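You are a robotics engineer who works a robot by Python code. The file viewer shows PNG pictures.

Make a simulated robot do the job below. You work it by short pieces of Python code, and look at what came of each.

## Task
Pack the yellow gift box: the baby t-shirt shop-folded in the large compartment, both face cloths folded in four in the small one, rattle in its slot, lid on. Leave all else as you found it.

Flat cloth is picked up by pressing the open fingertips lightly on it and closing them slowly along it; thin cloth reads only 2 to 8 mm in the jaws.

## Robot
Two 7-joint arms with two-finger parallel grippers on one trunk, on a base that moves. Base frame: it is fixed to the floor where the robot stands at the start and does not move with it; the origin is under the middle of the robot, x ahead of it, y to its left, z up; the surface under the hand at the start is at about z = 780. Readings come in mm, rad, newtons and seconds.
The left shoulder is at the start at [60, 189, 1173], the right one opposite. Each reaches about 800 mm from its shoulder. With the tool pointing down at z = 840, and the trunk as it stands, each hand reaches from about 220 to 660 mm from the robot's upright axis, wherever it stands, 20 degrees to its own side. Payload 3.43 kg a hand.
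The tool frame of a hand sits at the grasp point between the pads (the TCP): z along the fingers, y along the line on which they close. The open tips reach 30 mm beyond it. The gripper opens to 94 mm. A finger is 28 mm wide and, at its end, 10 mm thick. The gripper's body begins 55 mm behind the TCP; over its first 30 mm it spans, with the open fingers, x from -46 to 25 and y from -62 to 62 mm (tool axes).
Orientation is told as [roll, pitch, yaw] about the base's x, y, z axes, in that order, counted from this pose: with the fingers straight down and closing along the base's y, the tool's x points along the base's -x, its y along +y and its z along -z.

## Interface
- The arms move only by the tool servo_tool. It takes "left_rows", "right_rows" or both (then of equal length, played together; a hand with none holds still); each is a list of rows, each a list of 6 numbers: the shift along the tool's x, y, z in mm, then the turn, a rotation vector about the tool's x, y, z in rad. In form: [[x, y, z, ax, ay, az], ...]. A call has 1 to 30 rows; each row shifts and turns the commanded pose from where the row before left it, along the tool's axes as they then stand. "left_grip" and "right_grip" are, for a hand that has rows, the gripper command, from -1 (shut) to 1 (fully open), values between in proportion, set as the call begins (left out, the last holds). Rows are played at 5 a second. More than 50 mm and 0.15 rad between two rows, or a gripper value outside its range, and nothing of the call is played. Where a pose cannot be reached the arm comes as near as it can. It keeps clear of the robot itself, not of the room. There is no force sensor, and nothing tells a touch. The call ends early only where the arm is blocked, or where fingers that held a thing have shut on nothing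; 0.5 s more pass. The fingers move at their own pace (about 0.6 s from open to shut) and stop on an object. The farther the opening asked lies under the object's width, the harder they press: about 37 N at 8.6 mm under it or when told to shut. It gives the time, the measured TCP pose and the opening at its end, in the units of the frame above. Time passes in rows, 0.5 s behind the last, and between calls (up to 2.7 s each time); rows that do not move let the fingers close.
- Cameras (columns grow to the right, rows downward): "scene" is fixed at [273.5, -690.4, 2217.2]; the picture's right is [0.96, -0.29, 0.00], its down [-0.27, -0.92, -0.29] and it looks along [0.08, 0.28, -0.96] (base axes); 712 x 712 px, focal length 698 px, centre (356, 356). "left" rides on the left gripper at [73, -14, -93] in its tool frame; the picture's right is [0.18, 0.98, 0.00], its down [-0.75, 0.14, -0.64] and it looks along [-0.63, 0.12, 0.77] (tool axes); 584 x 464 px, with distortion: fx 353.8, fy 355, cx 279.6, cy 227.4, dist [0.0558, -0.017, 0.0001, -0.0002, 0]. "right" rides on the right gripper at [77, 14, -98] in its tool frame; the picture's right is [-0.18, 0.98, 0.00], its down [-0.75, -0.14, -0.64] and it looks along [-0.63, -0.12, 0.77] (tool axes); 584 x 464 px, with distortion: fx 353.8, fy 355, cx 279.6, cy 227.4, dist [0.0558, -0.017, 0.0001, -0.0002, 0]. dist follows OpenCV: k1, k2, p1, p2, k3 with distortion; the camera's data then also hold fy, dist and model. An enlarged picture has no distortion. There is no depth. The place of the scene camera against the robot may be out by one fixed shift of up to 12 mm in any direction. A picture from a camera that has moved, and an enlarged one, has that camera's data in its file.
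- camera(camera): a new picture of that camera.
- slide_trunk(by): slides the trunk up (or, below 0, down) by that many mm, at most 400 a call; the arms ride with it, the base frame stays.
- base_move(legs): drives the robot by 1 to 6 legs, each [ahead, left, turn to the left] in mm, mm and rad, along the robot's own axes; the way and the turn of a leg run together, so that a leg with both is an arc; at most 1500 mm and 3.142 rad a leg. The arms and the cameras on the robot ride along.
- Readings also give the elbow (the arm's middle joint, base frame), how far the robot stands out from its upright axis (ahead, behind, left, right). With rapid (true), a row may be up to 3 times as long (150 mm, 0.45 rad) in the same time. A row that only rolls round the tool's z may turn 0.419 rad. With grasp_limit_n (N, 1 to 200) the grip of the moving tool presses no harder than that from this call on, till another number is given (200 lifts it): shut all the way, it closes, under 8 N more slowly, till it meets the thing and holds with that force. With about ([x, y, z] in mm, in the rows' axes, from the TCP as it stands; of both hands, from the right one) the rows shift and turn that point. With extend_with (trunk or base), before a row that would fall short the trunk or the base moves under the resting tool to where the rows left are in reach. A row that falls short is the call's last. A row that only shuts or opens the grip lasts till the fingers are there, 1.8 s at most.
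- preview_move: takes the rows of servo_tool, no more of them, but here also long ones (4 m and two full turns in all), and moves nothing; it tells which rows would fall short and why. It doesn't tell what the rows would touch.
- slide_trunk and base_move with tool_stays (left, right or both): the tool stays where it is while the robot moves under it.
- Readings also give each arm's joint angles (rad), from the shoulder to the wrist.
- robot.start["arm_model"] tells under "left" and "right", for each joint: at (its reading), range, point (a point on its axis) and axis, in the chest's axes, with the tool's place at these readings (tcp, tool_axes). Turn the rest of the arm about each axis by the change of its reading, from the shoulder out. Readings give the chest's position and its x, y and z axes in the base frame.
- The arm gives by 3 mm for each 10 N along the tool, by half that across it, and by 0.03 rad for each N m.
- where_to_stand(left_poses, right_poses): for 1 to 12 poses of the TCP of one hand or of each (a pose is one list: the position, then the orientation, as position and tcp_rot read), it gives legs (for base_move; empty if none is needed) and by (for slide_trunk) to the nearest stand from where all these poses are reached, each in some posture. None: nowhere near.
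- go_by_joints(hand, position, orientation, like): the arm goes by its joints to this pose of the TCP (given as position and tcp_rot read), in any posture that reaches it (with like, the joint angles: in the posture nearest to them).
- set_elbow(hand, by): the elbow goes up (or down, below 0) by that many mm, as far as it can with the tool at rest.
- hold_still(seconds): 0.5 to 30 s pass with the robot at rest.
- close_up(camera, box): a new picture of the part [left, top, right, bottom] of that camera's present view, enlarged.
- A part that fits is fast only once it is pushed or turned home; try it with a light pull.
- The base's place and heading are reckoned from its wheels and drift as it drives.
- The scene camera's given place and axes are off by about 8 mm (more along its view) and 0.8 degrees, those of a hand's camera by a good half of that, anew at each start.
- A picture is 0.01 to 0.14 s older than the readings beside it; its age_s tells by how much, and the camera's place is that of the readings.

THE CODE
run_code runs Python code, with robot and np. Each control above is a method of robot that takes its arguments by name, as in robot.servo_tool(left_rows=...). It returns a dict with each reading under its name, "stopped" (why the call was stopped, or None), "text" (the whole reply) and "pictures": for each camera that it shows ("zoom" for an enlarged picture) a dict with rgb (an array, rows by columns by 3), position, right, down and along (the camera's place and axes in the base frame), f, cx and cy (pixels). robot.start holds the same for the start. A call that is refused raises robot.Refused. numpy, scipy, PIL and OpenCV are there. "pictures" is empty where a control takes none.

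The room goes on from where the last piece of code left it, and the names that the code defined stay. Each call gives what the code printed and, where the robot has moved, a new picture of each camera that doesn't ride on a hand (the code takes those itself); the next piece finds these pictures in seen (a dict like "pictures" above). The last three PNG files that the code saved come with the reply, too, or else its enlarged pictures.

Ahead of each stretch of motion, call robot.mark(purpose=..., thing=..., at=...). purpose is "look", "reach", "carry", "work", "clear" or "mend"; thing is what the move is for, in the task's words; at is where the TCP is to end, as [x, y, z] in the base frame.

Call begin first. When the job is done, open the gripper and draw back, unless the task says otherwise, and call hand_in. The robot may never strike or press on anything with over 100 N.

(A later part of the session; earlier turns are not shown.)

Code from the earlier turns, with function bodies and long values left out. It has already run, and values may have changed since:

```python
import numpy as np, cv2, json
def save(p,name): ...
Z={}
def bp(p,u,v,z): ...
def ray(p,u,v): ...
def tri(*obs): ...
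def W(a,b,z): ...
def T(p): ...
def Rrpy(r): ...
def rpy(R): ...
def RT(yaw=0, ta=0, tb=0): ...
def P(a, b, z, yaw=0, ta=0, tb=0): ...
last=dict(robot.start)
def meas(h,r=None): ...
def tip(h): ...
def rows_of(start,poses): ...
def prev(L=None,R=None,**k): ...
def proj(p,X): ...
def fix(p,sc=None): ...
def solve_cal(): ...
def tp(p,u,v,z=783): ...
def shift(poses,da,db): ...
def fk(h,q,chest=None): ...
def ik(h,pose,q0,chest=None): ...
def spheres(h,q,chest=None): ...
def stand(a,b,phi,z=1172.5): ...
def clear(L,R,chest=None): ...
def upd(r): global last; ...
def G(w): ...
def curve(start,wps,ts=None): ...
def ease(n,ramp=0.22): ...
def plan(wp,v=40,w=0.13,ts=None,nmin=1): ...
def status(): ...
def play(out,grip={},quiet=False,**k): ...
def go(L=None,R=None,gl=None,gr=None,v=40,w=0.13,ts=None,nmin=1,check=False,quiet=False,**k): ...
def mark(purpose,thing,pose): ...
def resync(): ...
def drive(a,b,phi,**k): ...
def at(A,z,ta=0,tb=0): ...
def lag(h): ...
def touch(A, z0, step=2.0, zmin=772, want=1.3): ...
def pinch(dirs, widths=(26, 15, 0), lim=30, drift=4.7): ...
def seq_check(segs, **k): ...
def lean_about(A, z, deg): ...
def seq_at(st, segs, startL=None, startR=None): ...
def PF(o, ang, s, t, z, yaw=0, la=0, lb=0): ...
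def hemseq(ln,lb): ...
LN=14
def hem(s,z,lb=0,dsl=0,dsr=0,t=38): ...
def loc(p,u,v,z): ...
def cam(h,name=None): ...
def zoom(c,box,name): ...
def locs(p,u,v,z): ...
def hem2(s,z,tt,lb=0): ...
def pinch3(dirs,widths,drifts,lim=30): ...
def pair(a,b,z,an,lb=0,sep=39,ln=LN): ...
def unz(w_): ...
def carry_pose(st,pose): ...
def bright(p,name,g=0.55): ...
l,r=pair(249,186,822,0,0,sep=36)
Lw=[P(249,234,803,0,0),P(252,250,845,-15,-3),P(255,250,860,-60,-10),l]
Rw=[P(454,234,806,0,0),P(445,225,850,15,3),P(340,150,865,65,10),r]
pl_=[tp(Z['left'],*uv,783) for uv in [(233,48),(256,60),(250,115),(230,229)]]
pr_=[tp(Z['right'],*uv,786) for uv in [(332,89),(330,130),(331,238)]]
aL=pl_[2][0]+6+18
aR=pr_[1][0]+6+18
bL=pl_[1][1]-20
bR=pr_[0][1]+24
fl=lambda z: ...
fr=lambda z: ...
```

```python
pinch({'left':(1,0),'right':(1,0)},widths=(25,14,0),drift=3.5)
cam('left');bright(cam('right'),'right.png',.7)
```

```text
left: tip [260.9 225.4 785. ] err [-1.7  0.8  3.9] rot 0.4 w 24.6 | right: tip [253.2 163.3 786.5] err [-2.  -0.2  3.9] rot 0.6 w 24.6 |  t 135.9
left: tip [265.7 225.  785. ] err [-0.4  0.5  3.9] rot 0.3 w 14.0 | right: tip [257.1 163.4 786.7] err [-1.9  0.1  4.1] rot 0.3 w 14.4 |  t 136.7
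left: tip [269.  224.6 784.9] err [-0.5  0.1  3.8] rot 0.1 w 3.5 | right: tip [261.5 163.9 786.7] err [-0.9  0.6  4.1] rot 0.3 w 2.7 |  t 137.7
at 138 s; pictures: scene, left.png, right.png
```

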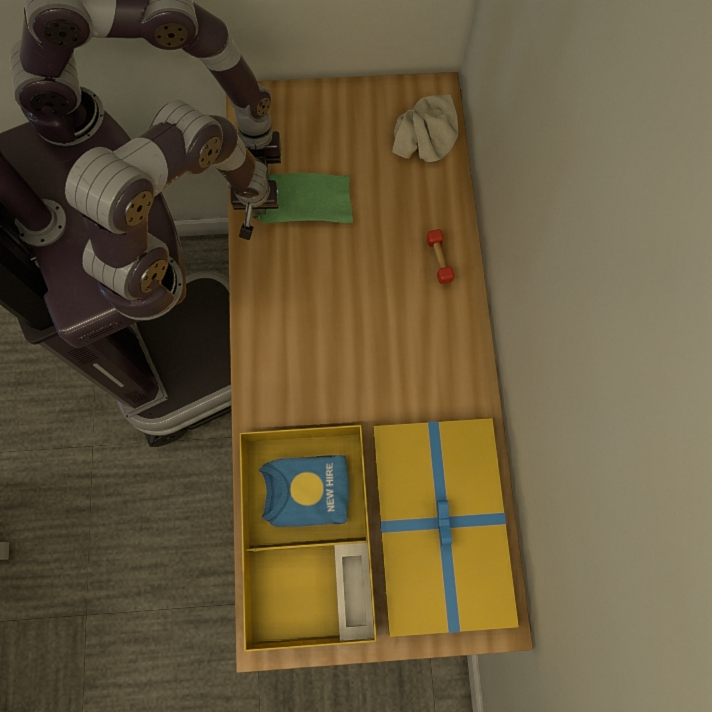

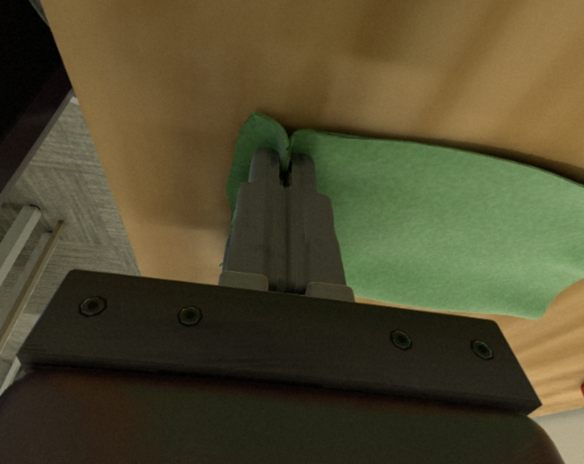

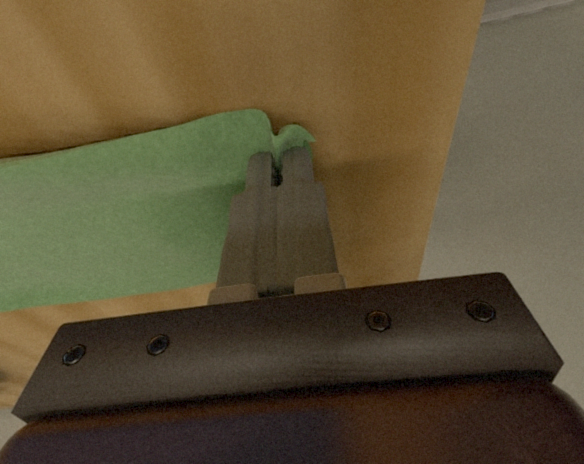

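```python
def two(aL,bL,aR,bR,z,lb=0): return PF((aL,bL),0,0,0,z,-90,-LN,lb),PF((aR,bR),0,0,0,z+1.5,90,LN,lb)
w_=[two(287,224,283,163,838),two(345,222,347,161,872,3),two(405,220,414,159,822,6)]
mark('work','green face cloth',two(420,220,430,159,797)[0])
go(*unz(w_),v=22,check=True)
cam('left');bright(cam('right'),'right.png',.7);zoom('scene',[240,120,420,280],'b')
```

```text
left: tip [405.8 219.6 822.9] err [ 0.6 -0.3  1. ] rot 0.6 w 3.1 | right: tip [413.8 158.3 823.2] err [-0.2 -0.8 -0.3] rot 0.2 w 2.7 |  t 141.1
at 141 s; pictures: scene, left.png, right.png, b.png
```

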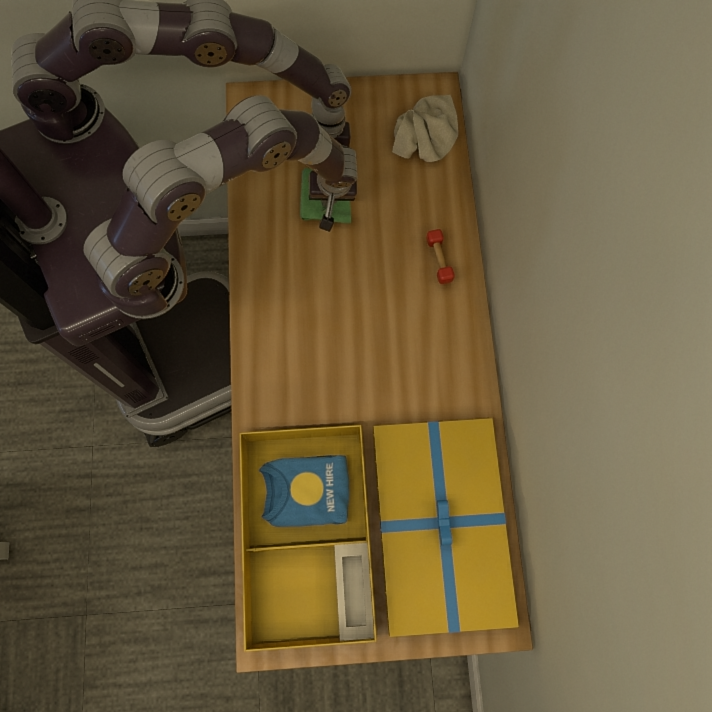

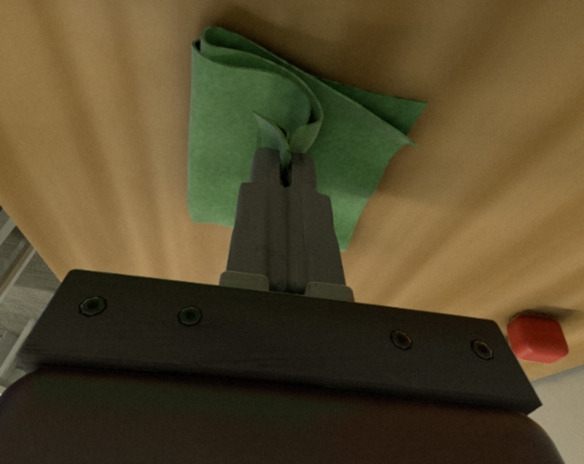

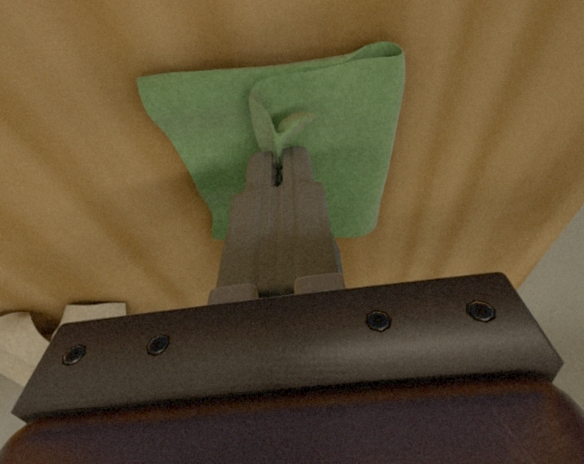

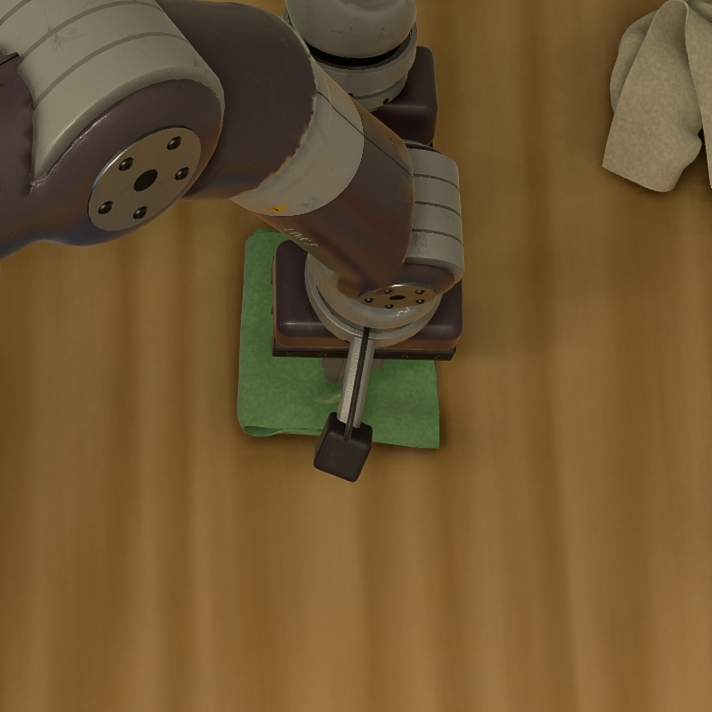

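```python
fa=tp(Z['left'],427,102,781);fb=tp(Z['right'],137,76,787)
print(fa,tp(Z['left'],416,144,786),fb,tp(Z['left'],205,28,788),tp(Z['right'],404,46,792), tp(Z['left'],254,112,822),tp(Z['right'],312,113,822))
l,r=two(fa[0]-42,219,fb[0]-40,157,798,8)
go([l],[r],v=14,check=True)
l,r=two(fa[0]-30,219,fb[0]-28,157,798,2)
go([l],[r],gl=44,gr=44,nmin=3)
cam('left');bright(cam('right'),'right.png',.7)
```

```text
[463.1 238.  781. ] [466.9 220.  786. ] [462.6 122.1 787. ] [368.1 249.3 788. ] [355.4 135.3 792. ] [393.9 243.4 822. ] [399.1 132.7 822. ]
left: tip [421.7 218.7 799.1] err [ 0.4 -0.2  1.1] rot 0.7 w 3.1 | right: tip [423.1 156.  799.7] err [ 0.3 -1.1  0.2] rot 0.4 w 2.7 |  t 142.2
left: tip [434.4 218.8 798.8] err [ 1.1 -0.1  0.8] rot 0.5 w 43.7 | right: tip [434.4 156.2 799.4] err [-0.2 -0.8 -0.1] rot 0.1 w 44.1 |  t 143.3
at 143 s; pictures: scene, left.png, right.png
```

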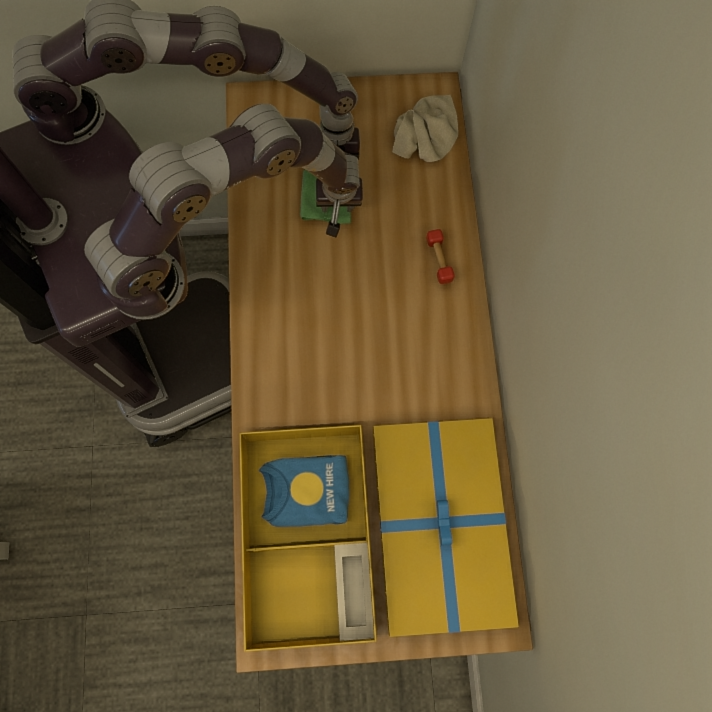

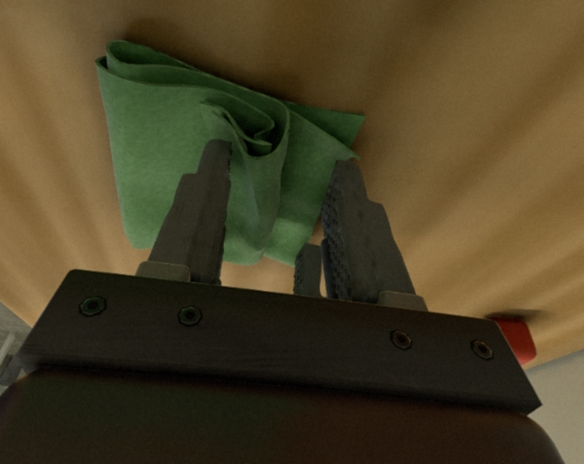

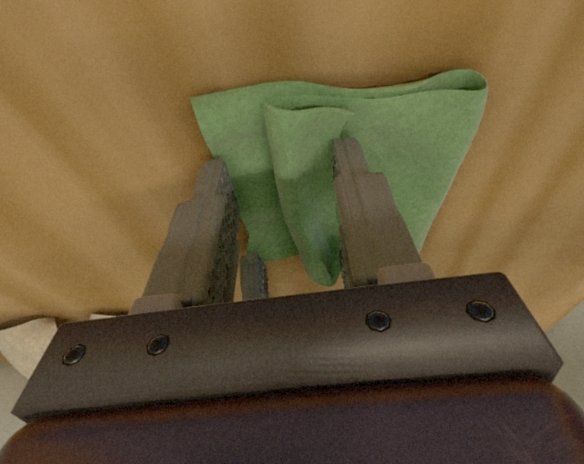

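```python
mark('clear','green face cloth',two(425,219,427,157,835)[0])
go(*unz([two(432,219,434,157,818,0),two(420,219,422,157,838,-4)]),v=16)
cam('left');bright(cam('right'),'right.png',.7)
```

```text
left: tip [419.8 218.9 839. ] err [-0.4 -0.   1. ] rot 0.5 w 43.7 | right: tip [421.3 155.8 839.3] err [-0.7 -1.3 -0.2] rot 0.3 w 44.1 |  t 144.3
at 144 s; pictures: scene, left.png, right.png
```

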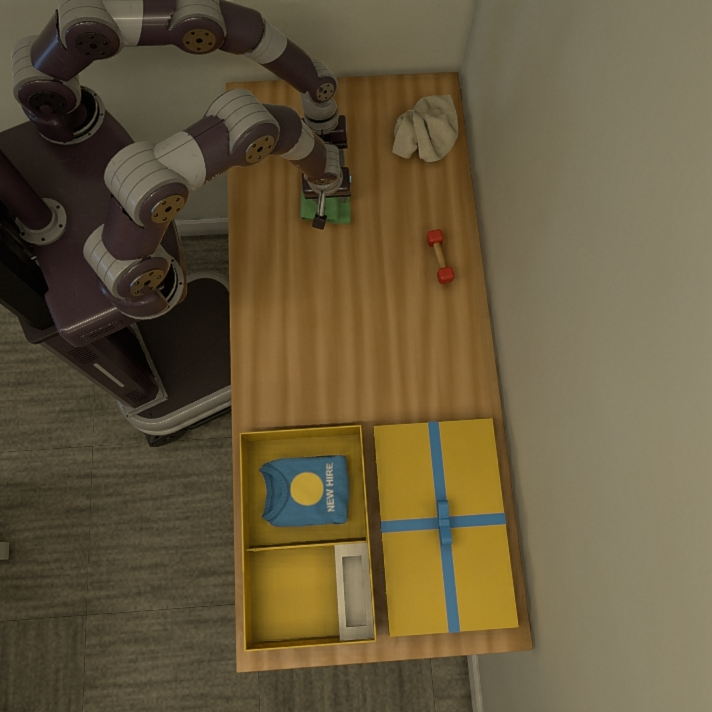

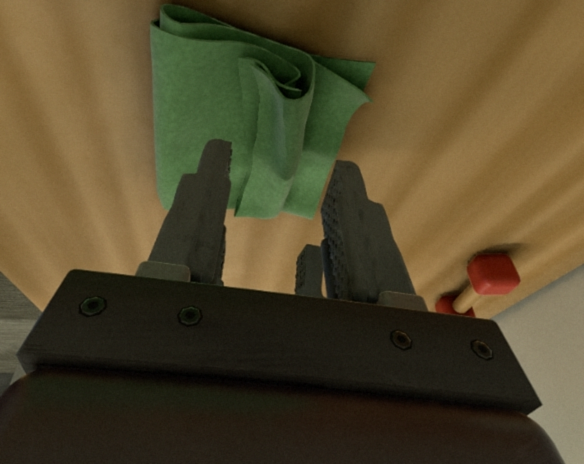

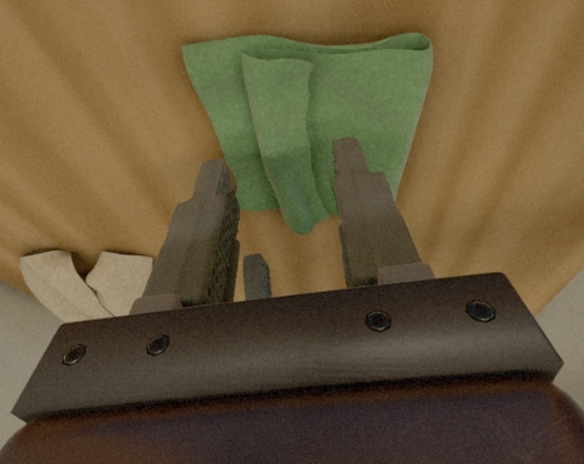

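```python
print([tp(Z['left'],*uv,797) for uv in [(238,59),(255,100),(236,215),(313,62),(303,150)]],[tp(Z['right'],*uv,799) for uv in [(314,64),(310,140),(242,54),(262,160)]])
w_=[two(412,219,414,157,815,-10),two(413,219,415,157,797.5,-12),two(440,219,442,157,797.5,-12),two(474,219,476,157,800,-12),two(478,219,480,157,835,-12)]
Lw,Rw=unz(w_)
Lw+=[PF((440,330),0,0,0,900,-70,-4,0)];Rw+=[PF((372,180),0,0,0,850,90,0,-10)]
ts=[0,.1,.2,.33,.47,.62,1]
mark('work','green face cloth',Lw[3])
go(Lw,Rw,ts=ts,v=30,check='only')
```

```text
[array([401.9, 237.8, 797. ]), array([411., 220., 797.]), array([408.8, 133.1, 797. ]), array([432.8, 241.4, 797. ]), array([439.6, 194. , 797. ])] [array([405.6, 133.7, 799. ]), array([411.8, 174.1, 799. ]), array([434.6, 124.4, 799. ]), array([439.7, 184. , 799. ])]
16 rows every row is in reach [(20, 0, 0), (20, 0, 0), (20, 0, 0), (16, 0, 0), (24, 0, 0), (64, 0, 0), (64, 0, 0)]
at 144 s; pictures: scene
```

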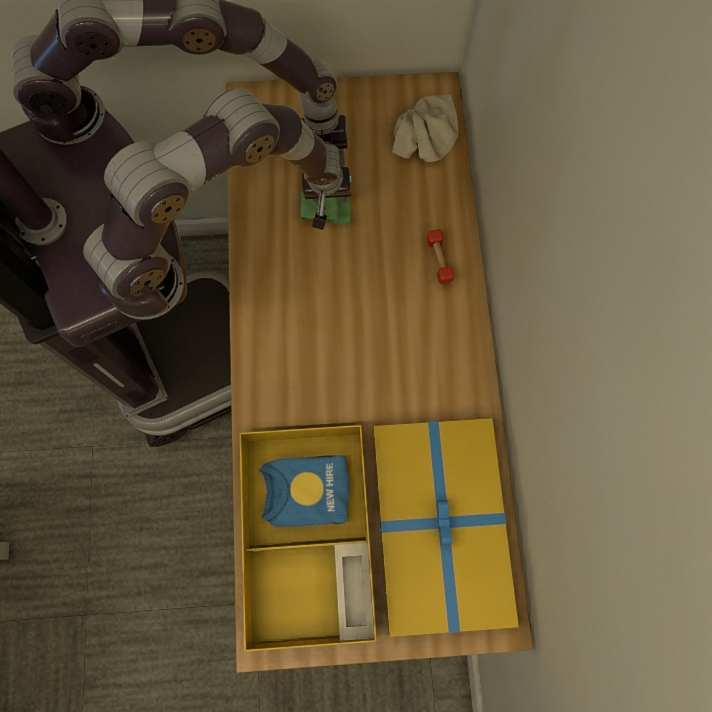

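```python
w_=[two(422,219,424,157,815,-10),two(423,219,424,157,797.5,-12),two(450,219,451,157,797.5,-12),two(480,219,481,157,799,-12),two(484,219,485,157,835,-12)]
Lw,Rw=unz(w_)
Lw+=[PF((440,330),0,0,0,900,-70,-4,0)];Rw+=[PF((372,182),0,0,0,850,90,0,-10)]
go(Lw,Rw,ts=ts,v=24,check=True)
cam('left');bright(cam('right'),'right.png',.7);zoom('scene',[260,130,420,270],'b')
```

```text
left: tip [440.7 330.  901.4] err [0.4 0.  1.4] rot 0.8 w 43.7 | right: tip [371.5 182.  850.3] err [-0.6  0.   0.3] rot 0.2 w 44.1 |  t 148.9
at 149 s; pictures: scene, left.png, right.png, b.png
```

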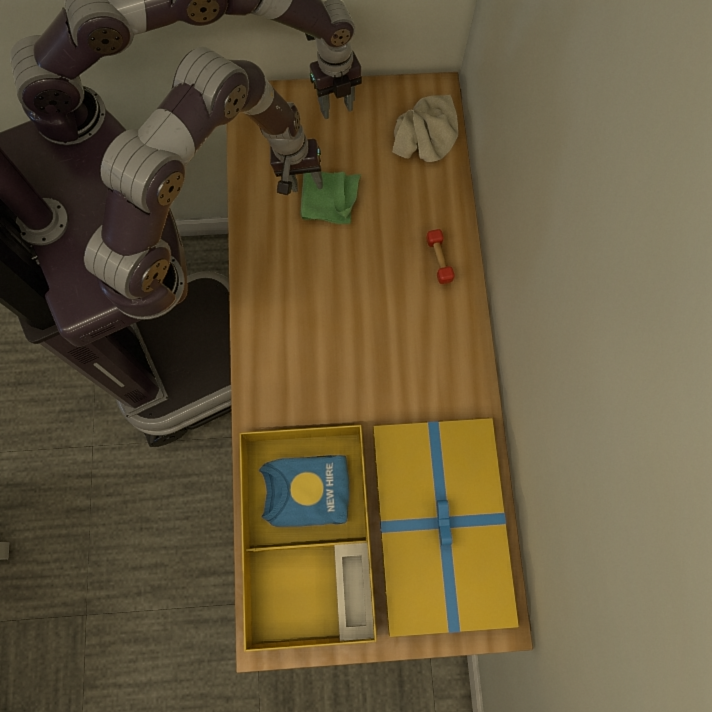

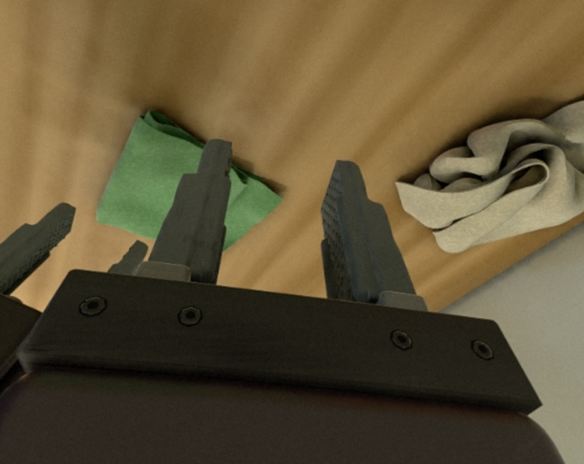

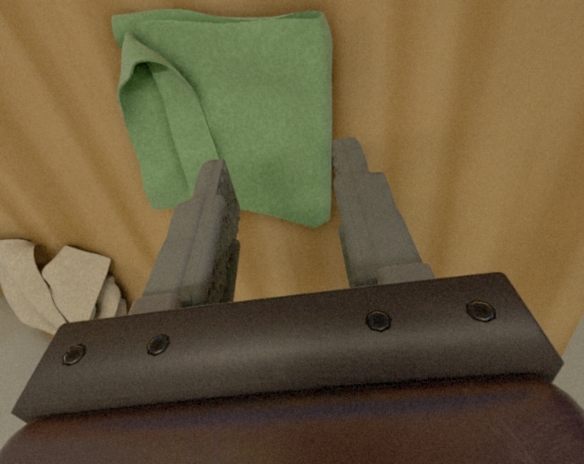

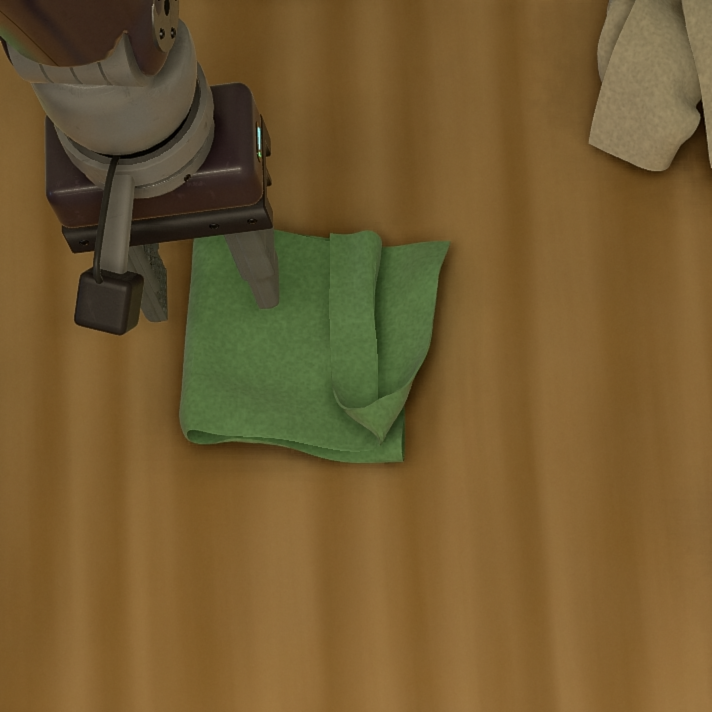

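```python
Z['l6']=Z['left'];Z['r6']=Z['right']
e=[tp(Z['right'],*uv,792) for uv in [(326,14),(332,70),(332,130),(330,222),(112,16)]];print(e)
print([tp(Z['b'],*uv,790) for uv in [(181,425),(186,340),(193,240),(450,241),(402,461)]])
ae=(e[1][0]+e[2][0])/2;bc=(e[0][1]+e[3][1])/2
fr=lambda z:PF((ae-4+17,bc),-3,0,0,z,90,0,-6)
mark('reach','green face cloth',fr(786))
go(R=[fr(815),fr(790)],gr=34,v=20,check=True)
zz=touch({'right':fr},790,step=3,want=1.8,zmin=778)
bright(cam('right'),'right.png',.7)
```

```text
[array([354.5, 138. , 792. ]), array([354. , 161.5, 792. ]), array([356.7, 192.4, 792. ]), array([364.1, 257.7, 792. ]), array([457. , 123.3, 792. ])]
[array([354.6, 134.4, 790. ]), array([359.2, 182.4, 790. ]), array([365.2, 240. , 790. ]), array([498. , 231.5, 790. ]), array([465.6, 107.6, 790. ])]
left: tip [440.8 329.8 901.1] err [ 0.5 -0.3  1.1] rot 0.8 w 43.7 | right: tip [367.5 197.7 789.9] err [-0.9 -0.2 -0.1] rot 0.2 w 33.1 |  t 150.3
{'right': (787, np.float64(786.8), -0.2)}
{'right': (784, np.float64(784.4), 0.4)}
{'right': (781, np.float64(784.3), 3.3)}
at 152 s; pictures: scene, right.png
```

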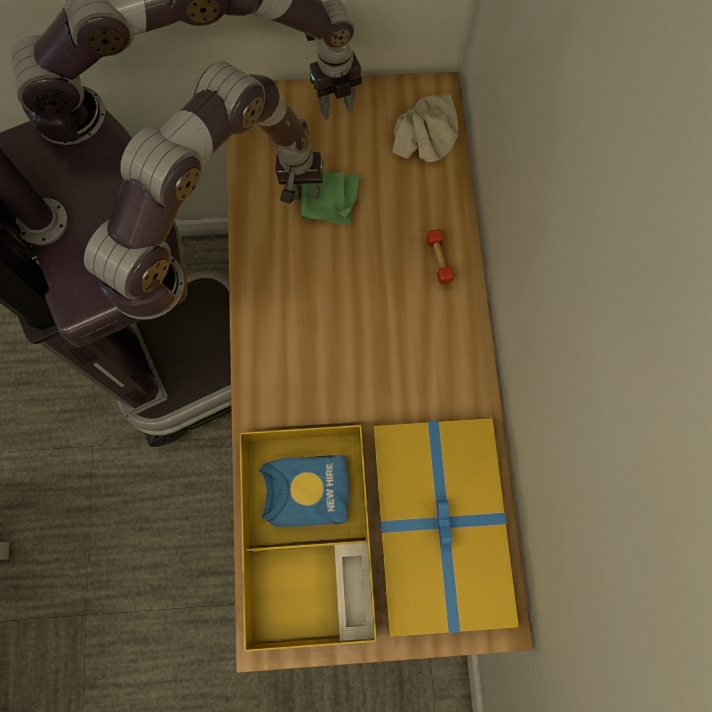

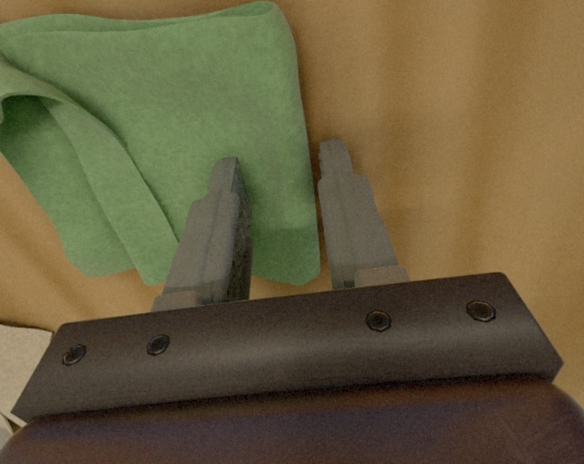

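```python
d=W(1,-0.05,0.05)
pinch3({'right':d},(22,0),(5,6),lim=35)
bright(cam('right'),'a.png',.7)
if last['right_gripper_width']>2.5:
    p0=tip('right')
    mark('carry','green face cloth',P(280,-675,800))
    go(R=[PF((p0[0]+15,p0[1]),-3,0,0,850,90,0,-6),PF((p0[0]+15,p0[1]-30),5,0,0,1000,90,0,0)],v=28,check=True)
bright(cam('right'),'right.png',.7);cam('left')
```

```text
left: tip [440.  330.1 901.2] err [-0.4  0.1  1.2] rot 0.9 w 43.7 | right: tip [371.3 197.8 783.7] err [-2.   0.   2.4] rot 0.4 w 22.6 |  t 152.5
left: tip [440.2 330.1 901.2] err [-0.1  0.1  1.2] rot 0.8 w 43.7 | right: tip [378.4 197.7 784.4] err [-0.9  0.4  2.8] rot 0.1 w 3.9 |  t 153.7
left: tip [440.9 329.9 900.9] err [ 0.6 -0.1  0.9] rot 0.8 w 43.7 | right: tip [ 393.2  167.1 1000.2] err [-0.3 -0.6  0.2] rot 0.3 w 3.5 |  t 156.3
at 157 s; pictures: scene, a.png, right.png, left.png
```

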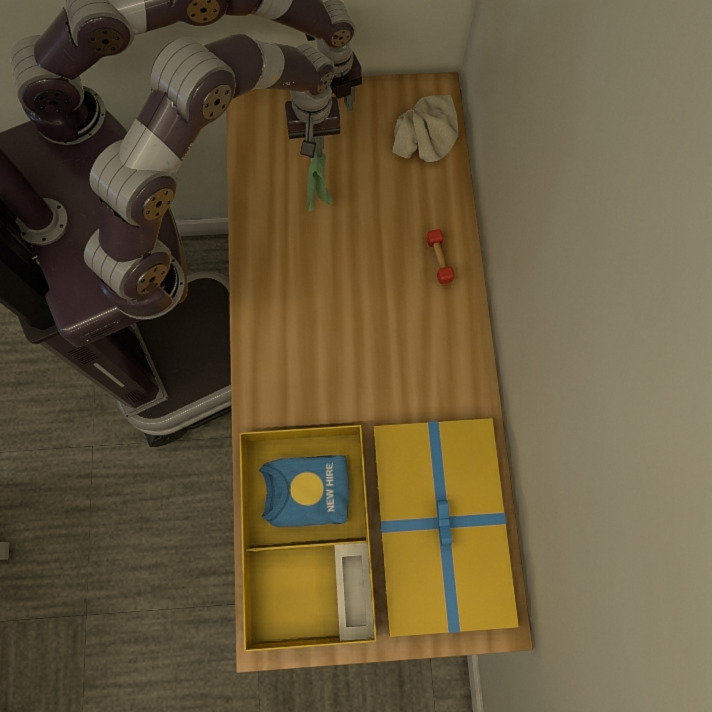

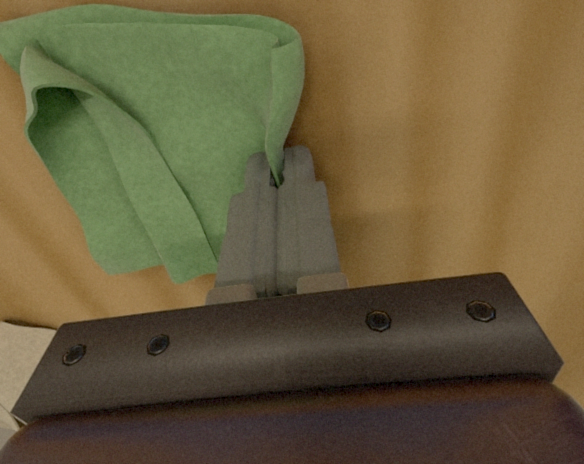

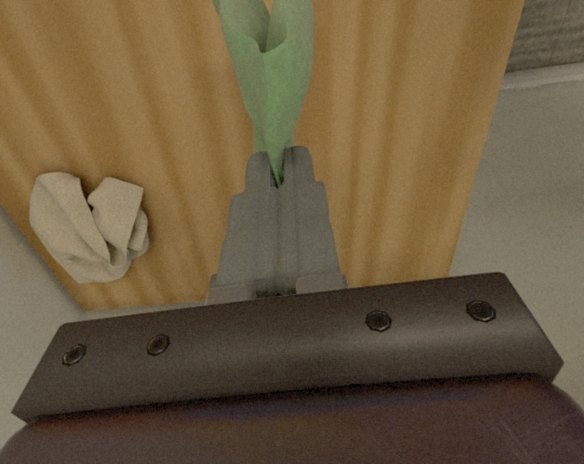

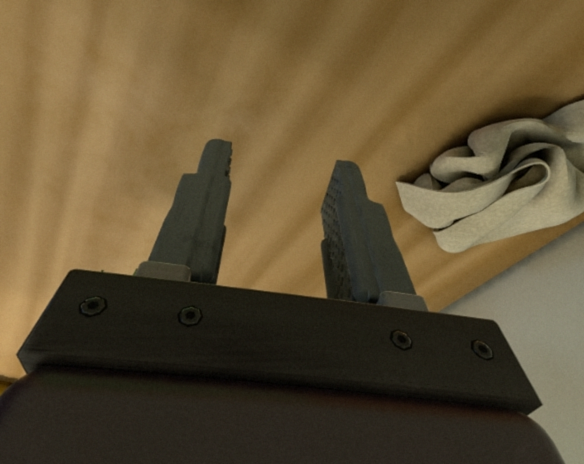

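```python
zoom('scene',[280,130,360,220],'a');bright(zoom('left',[380,80,584,270],'lb'),'lb.png',.8);bright(zoom('right',[10,150,170,300],'rb'),'rb.png',.7)
for n in('lb','rb'): print({k:v for k,v in Z[n].items() if k!='rgb'})
```

```text
{'position': array([ 483.3,  301.6, 1018.7]), 'right': array([ 1. ,  0.3, -0. ]), 'down': array([ 0.2, -0.7,  0.7]), 'along': array([ 0.2, -0.7, -0.7]), 'f': 872.9, 'cx': -152.2, 'cy': 357.8, 'age_s': 0.037}
{'position': array([ 397.1,    0.3, 1127.7]), 'right': array([-0.9,  0.3, -0. ]), 'down': array([0.2, 0.7, 0.6]), 'along': array([ 0.2,  0.6, -0.8]), 'f': 1102.0, 'cx': 870.5, 'cy': 238.3, 'age_s': 0.024}
at 157 s; pictures: a.png, lb.png, rb.png
```

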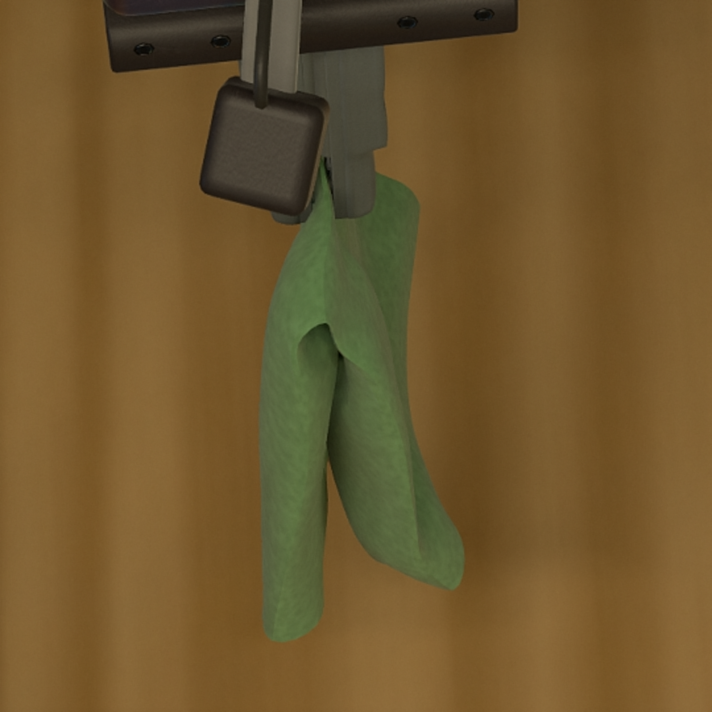

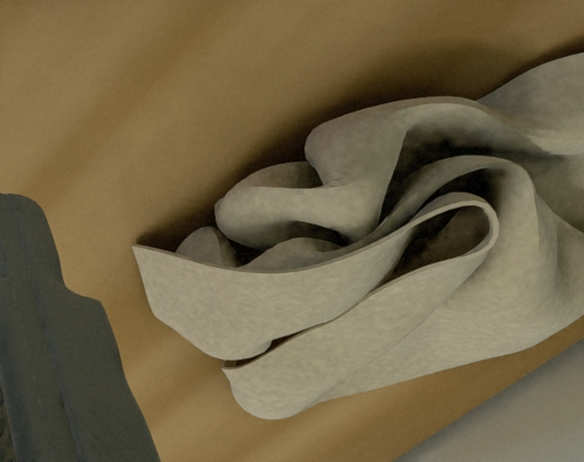

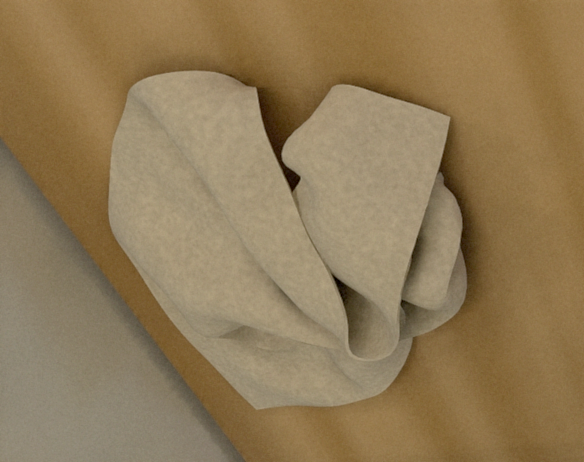

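```python
drive(-20,-270,14)
go(R=[PF((400,-450),0,0,0,1005,90),PF((350,-668),0,0,0,990,90)],v=36,check=True)
bright(cam('right'),'right.png',.7);zoom('scene',[225,500,405,680],'a')
```

```text
base [ -21.8 -260.8    0. ] 14.61887338539247 None
left: tip [503.9 -36.2 901.1] err [-0.3 -2.8  0.9] rot 0.1 w 43.7 | right: tip [ 350.  -669.9  988.7] err [-0.1 -2.  -1.3] rot 0.3 w 3.5 |  t 164.2
at 164 s; pictures: scene, right.png, a.png
```

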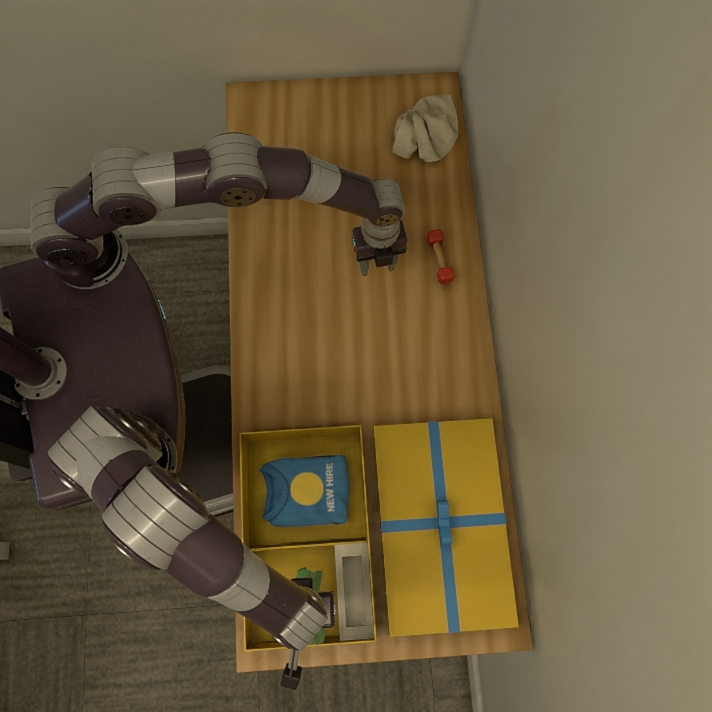

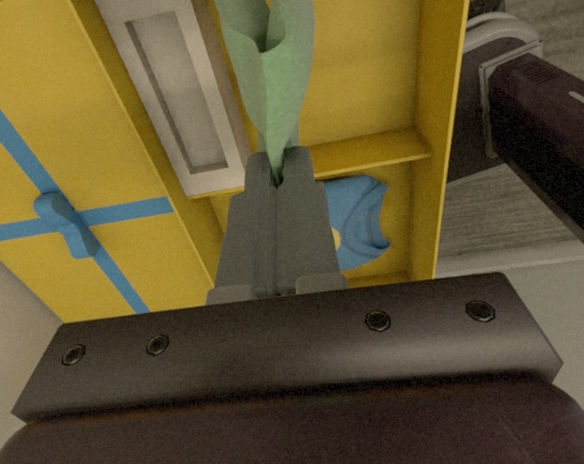

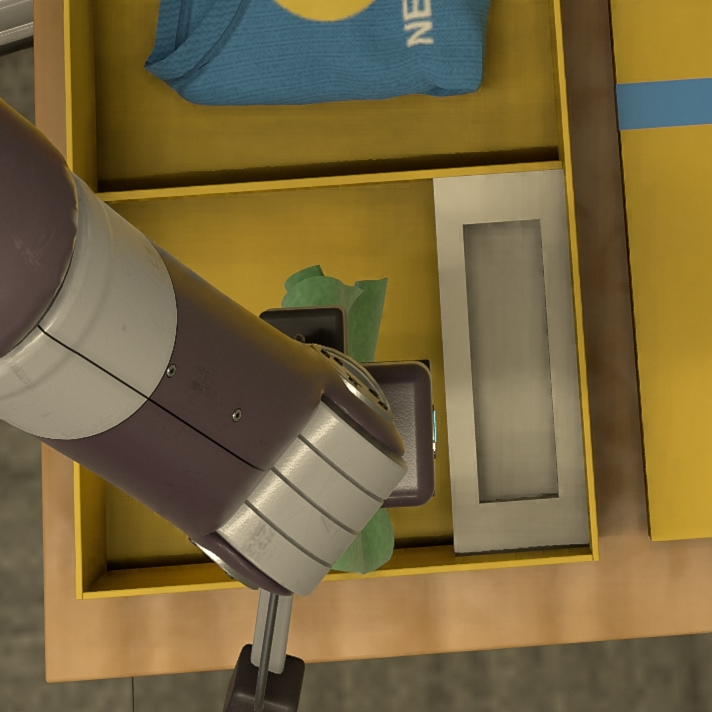

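```python
Z['r7']=Z['right']
for uv,z in [((431,155),841),((415,128),784),((186,197),841),((245,186),841),((468,0),870),((435,280),870),((228,168),836),((190,173),836),((125,23),836),((176,11),836)]: print('R',uv,tp(Z['right'],*uv,z))
for uv,z in [((318,265),905),((387,278),905),((365,572),905),((433,178),838),((455,552),838),((463,225),838),((541,220),838),((480,502),838),((559,497),838),((103,200),841),((80,598),870),((598,558),870)]: print('S',uv,tp(Z['a'],*uv,z))
p,R=meas('right'); print('cam px',proj(fix(Z['a']),p+R@np.array([77,14,-98])))
```

```text
R (431, 155) [ 237.3 -575.3  841. ]
R (415, 128) [ 234.7 -573.   784. ]
R (186, 197) [ 460.7 -571.9  841. ]
R (245, 186) [ 402.8 -574.   841. ]
R (468, 0) [ 236.8 -692.6  870. ]
R (435, 280) [ 231.4 -444.5  870. ]
R (228, 168) [ 414.3 -592.4  836. ]
R (190, 173) [ 450.  -593.6  836. ]
R (125, 23) [ 452.1 -714.5  836. ]
R (176, 11) [ 415.1 -715.2  836. ]
S (318, 265) [ 340.1 -626.2  905. ]
S (387, 278) [ 371.1 -633.8  905. ]
S (365, 572) [ 355.2 -757.2  905. ]
S (433, 178) [ 392.9 -589.9  838. ]
S (455, 552) [ 393.9 -758.3  838. ]
S (463, 225) [ 406.  -612.6  838. ]
S (541, 220) [ 443.6 -612.7  838. ]
S (480, 502) [ 406.8 -737.4  838. ]
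S (559, 497) [ 443.8 -737.5  838. ]
S (103, 200) [ 234.4 -590.2  841. ]
S (80, 598) [ 224.3 -763.7  870. ]
S (598, 558) [ 459.3 -761.8  870. ]
cam px [284.7 614. ]
at 164 s; pictures: none, as the robot has not moved
```

```python
def rp(a,b,z,lb=0,an=0): return PF((a,b),an,0,0,z,90,0,lb)
go(R=[rp(360,-653,935),rp(358,-653,895),rp(338,-653,870,-3),rp(306,-653,832,-6),rp(278,-653,796,-8)],v=18,check=True)
bright(cam('right'),'right.png',.6);zoom('scene',[225,500,405,680],'a')
```

```text
left: tip [503.8 -36.2 901.2] err [-0.4 -2.8  1. ] rot 0.1 w 43.7 | right: tip [ 277.8 -654.4  795.7] err [-0.2 -1.5 -0.3] rot 0.3 w 3.9 |  t 168.2
at 168 s; pictures: scene, right.png, a.png
```

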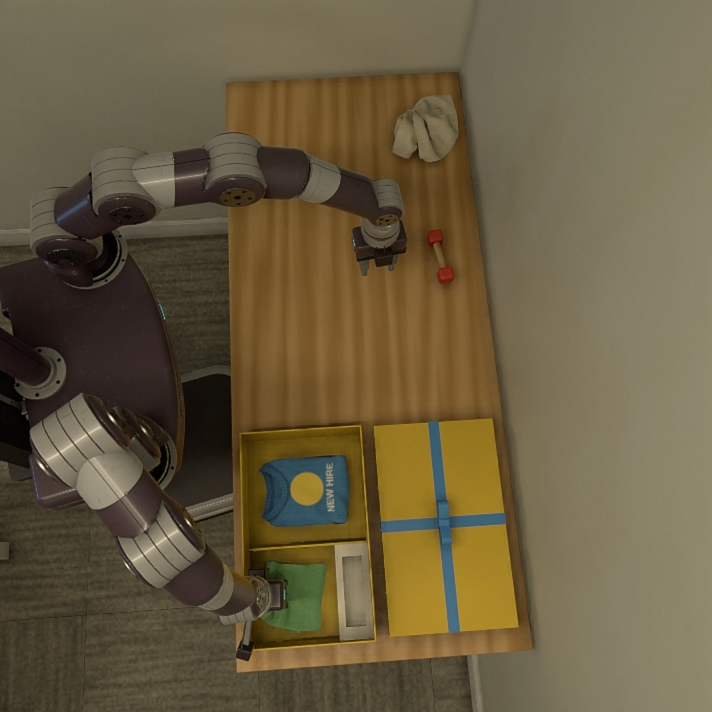

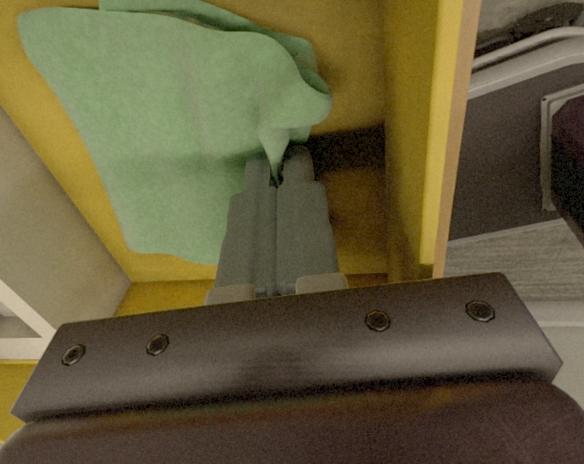

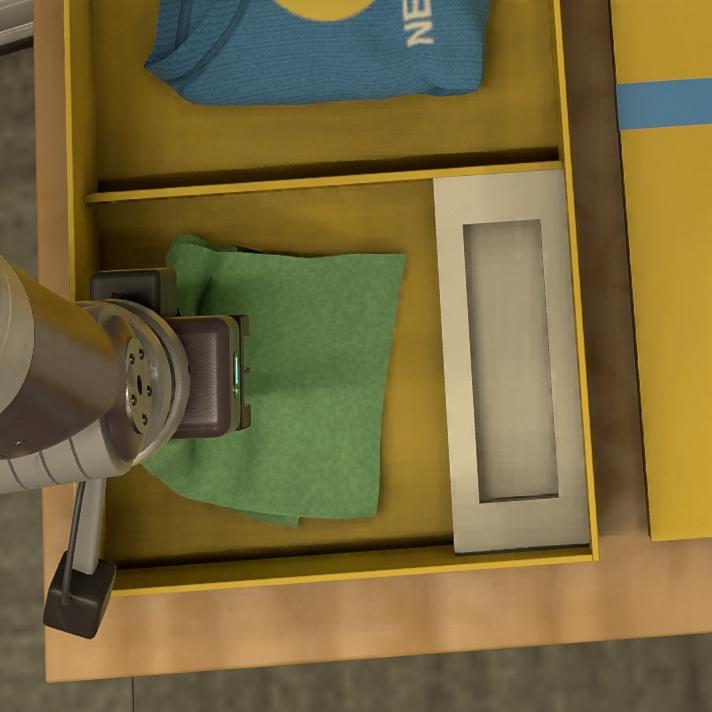

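```python
mark('mend','green face cloth',rp(283,-653,797))
go(R=[rp(312,-653,855,-4),rp(365,-653,902,0),rp(398,-653,902,0)],v=20,check=True)
bright(cam('right'),'right.png',.6);zoom('scene',[270,520,410,660],'a')
```

```text
left: tip [503.9 -36.2 901.2] err [-0.3 -2.8  1. ] rot 0.1 w 43.7 | right: tip [ 398.3 -654.6  900.6] err [ 0.3 -1.7 -1.4] rot 0.3 w 3.5 |  t 170.9
at 171 s; pictures: scene, right.png, a.png
```

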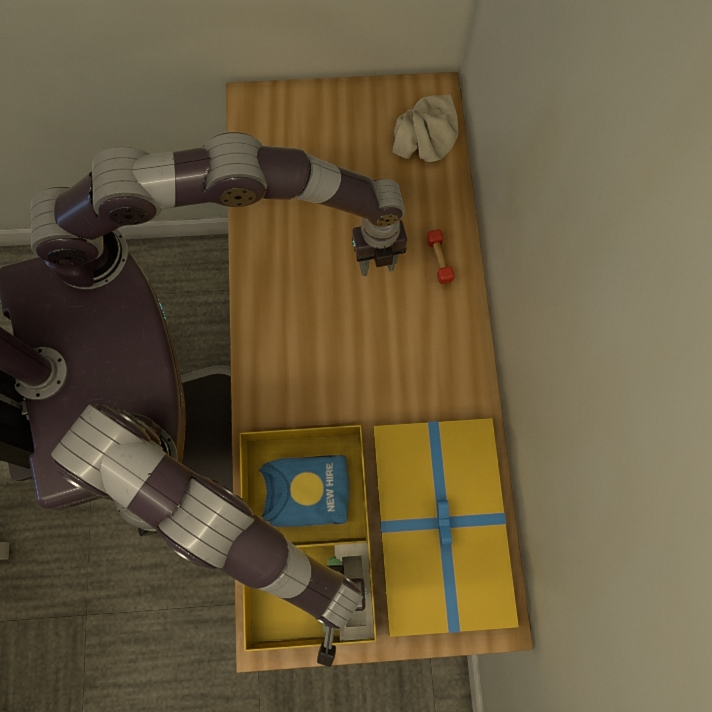

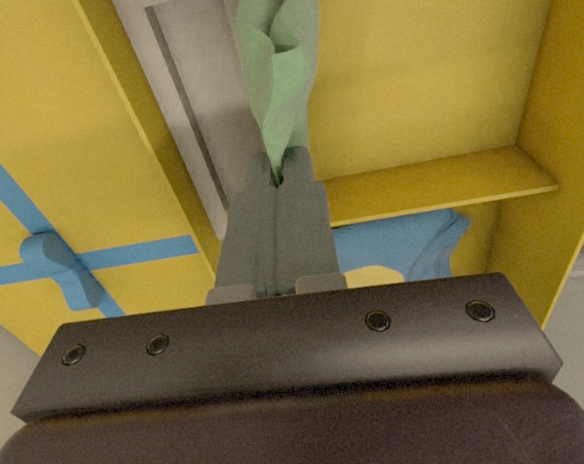

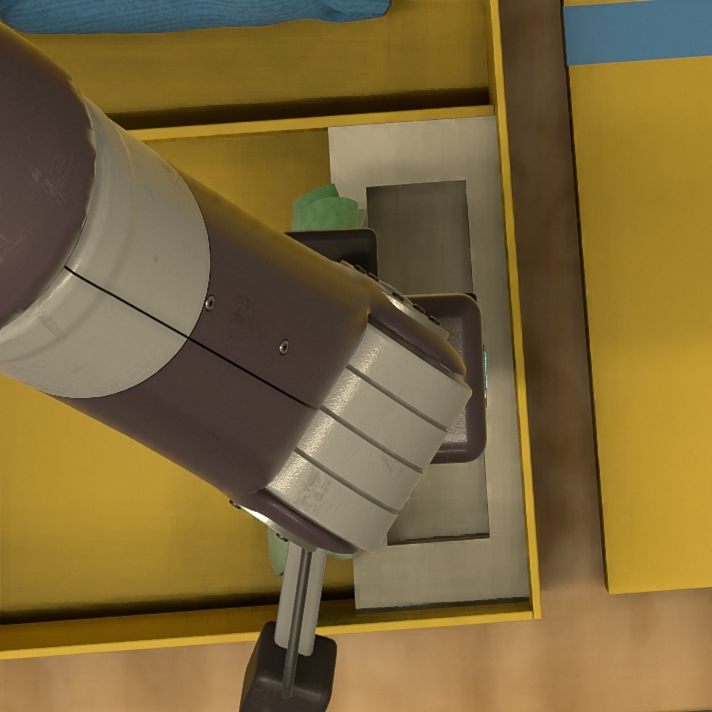

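```python
go(R=[rp(385,-653,889,-2),rp(340,-653,877,-8),rp(308,-653,851,-12),rp(287,-653,821,-12),rp(278,-653,797,-9)],v=14,check=True)
bright(cam('right'),'right.png',.6);zoom('scene',[225,500,405,680],'a')
```

```text
Traceback (most recent call last):
  File "code84", line 2, in <module>
    go(R=[rp(385,-653,889,-2),rp(340,-653,877,-8),rp(308,-653,851,-12),rp(287,-653,821,-12),rp(278,-653,797,-9)],v=14,check=True)
    ~~^^^^^^^^^^^^^^^^^^^^^^^^^^^^^^^^^^^^^^^^^^^^^^^^^^^^^^^^^^^^^^^^^^^^^^^^^^^^^^^^^^^^^^^^^^^^^^^^^^^^^^^^^^^^^^^^^^^^^^^^^^^
  File "code9", line 61, in go
    if 'every row is in reach' not in t: raise RuntimeError(t)
                                         ^^^^^^^^^^^^^^^^^^^^^
RuntimeError: right hand would fall short: row 15 (row 15: joint 3, 7 at its end (1 is at the shoulder); short by 9.0 mm and 0.017 rad; another posture of the arm reaches the last pose; with extend_with the robot looks for a place from which the rows are in reach)
at 171 s; pictures: scene
```

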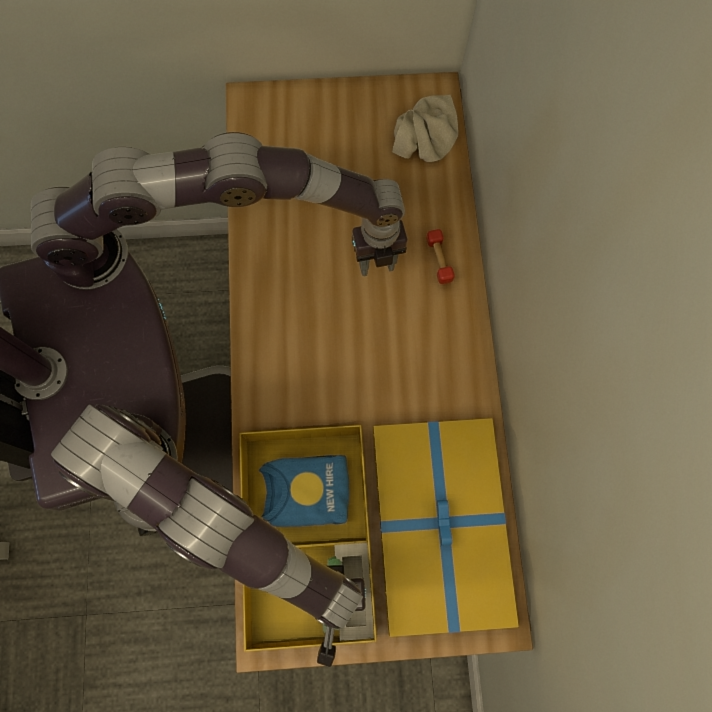

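```python
go(R=[rp(385,-653,889,-2),rp(340,-653,877,-6),rp(308,-653,851,-7),rp(287,-653,821,-7),rp(278,-653,797,-7)],v=14,check=True)
bright(cam('right'),'right.png',.6);zoom('scene',[225,500,405,680],'a');print(last['right_joint angles'])
```

```text
left: tip [503.7 -36.1 901.1] err [-0.4 -2.7  0.9] rot 0.1 w 43.7 | right: tip [ 278.  -653.8  796.5] err [-0.  -1.  -0.5] rot 0.4 w 3.5 |  t 175.0
[1.19, 0.12, 1.548, 1.215, 0.51, 0.215, -3.004]
at 175 s; pictures: scene, right.png, a.png
```

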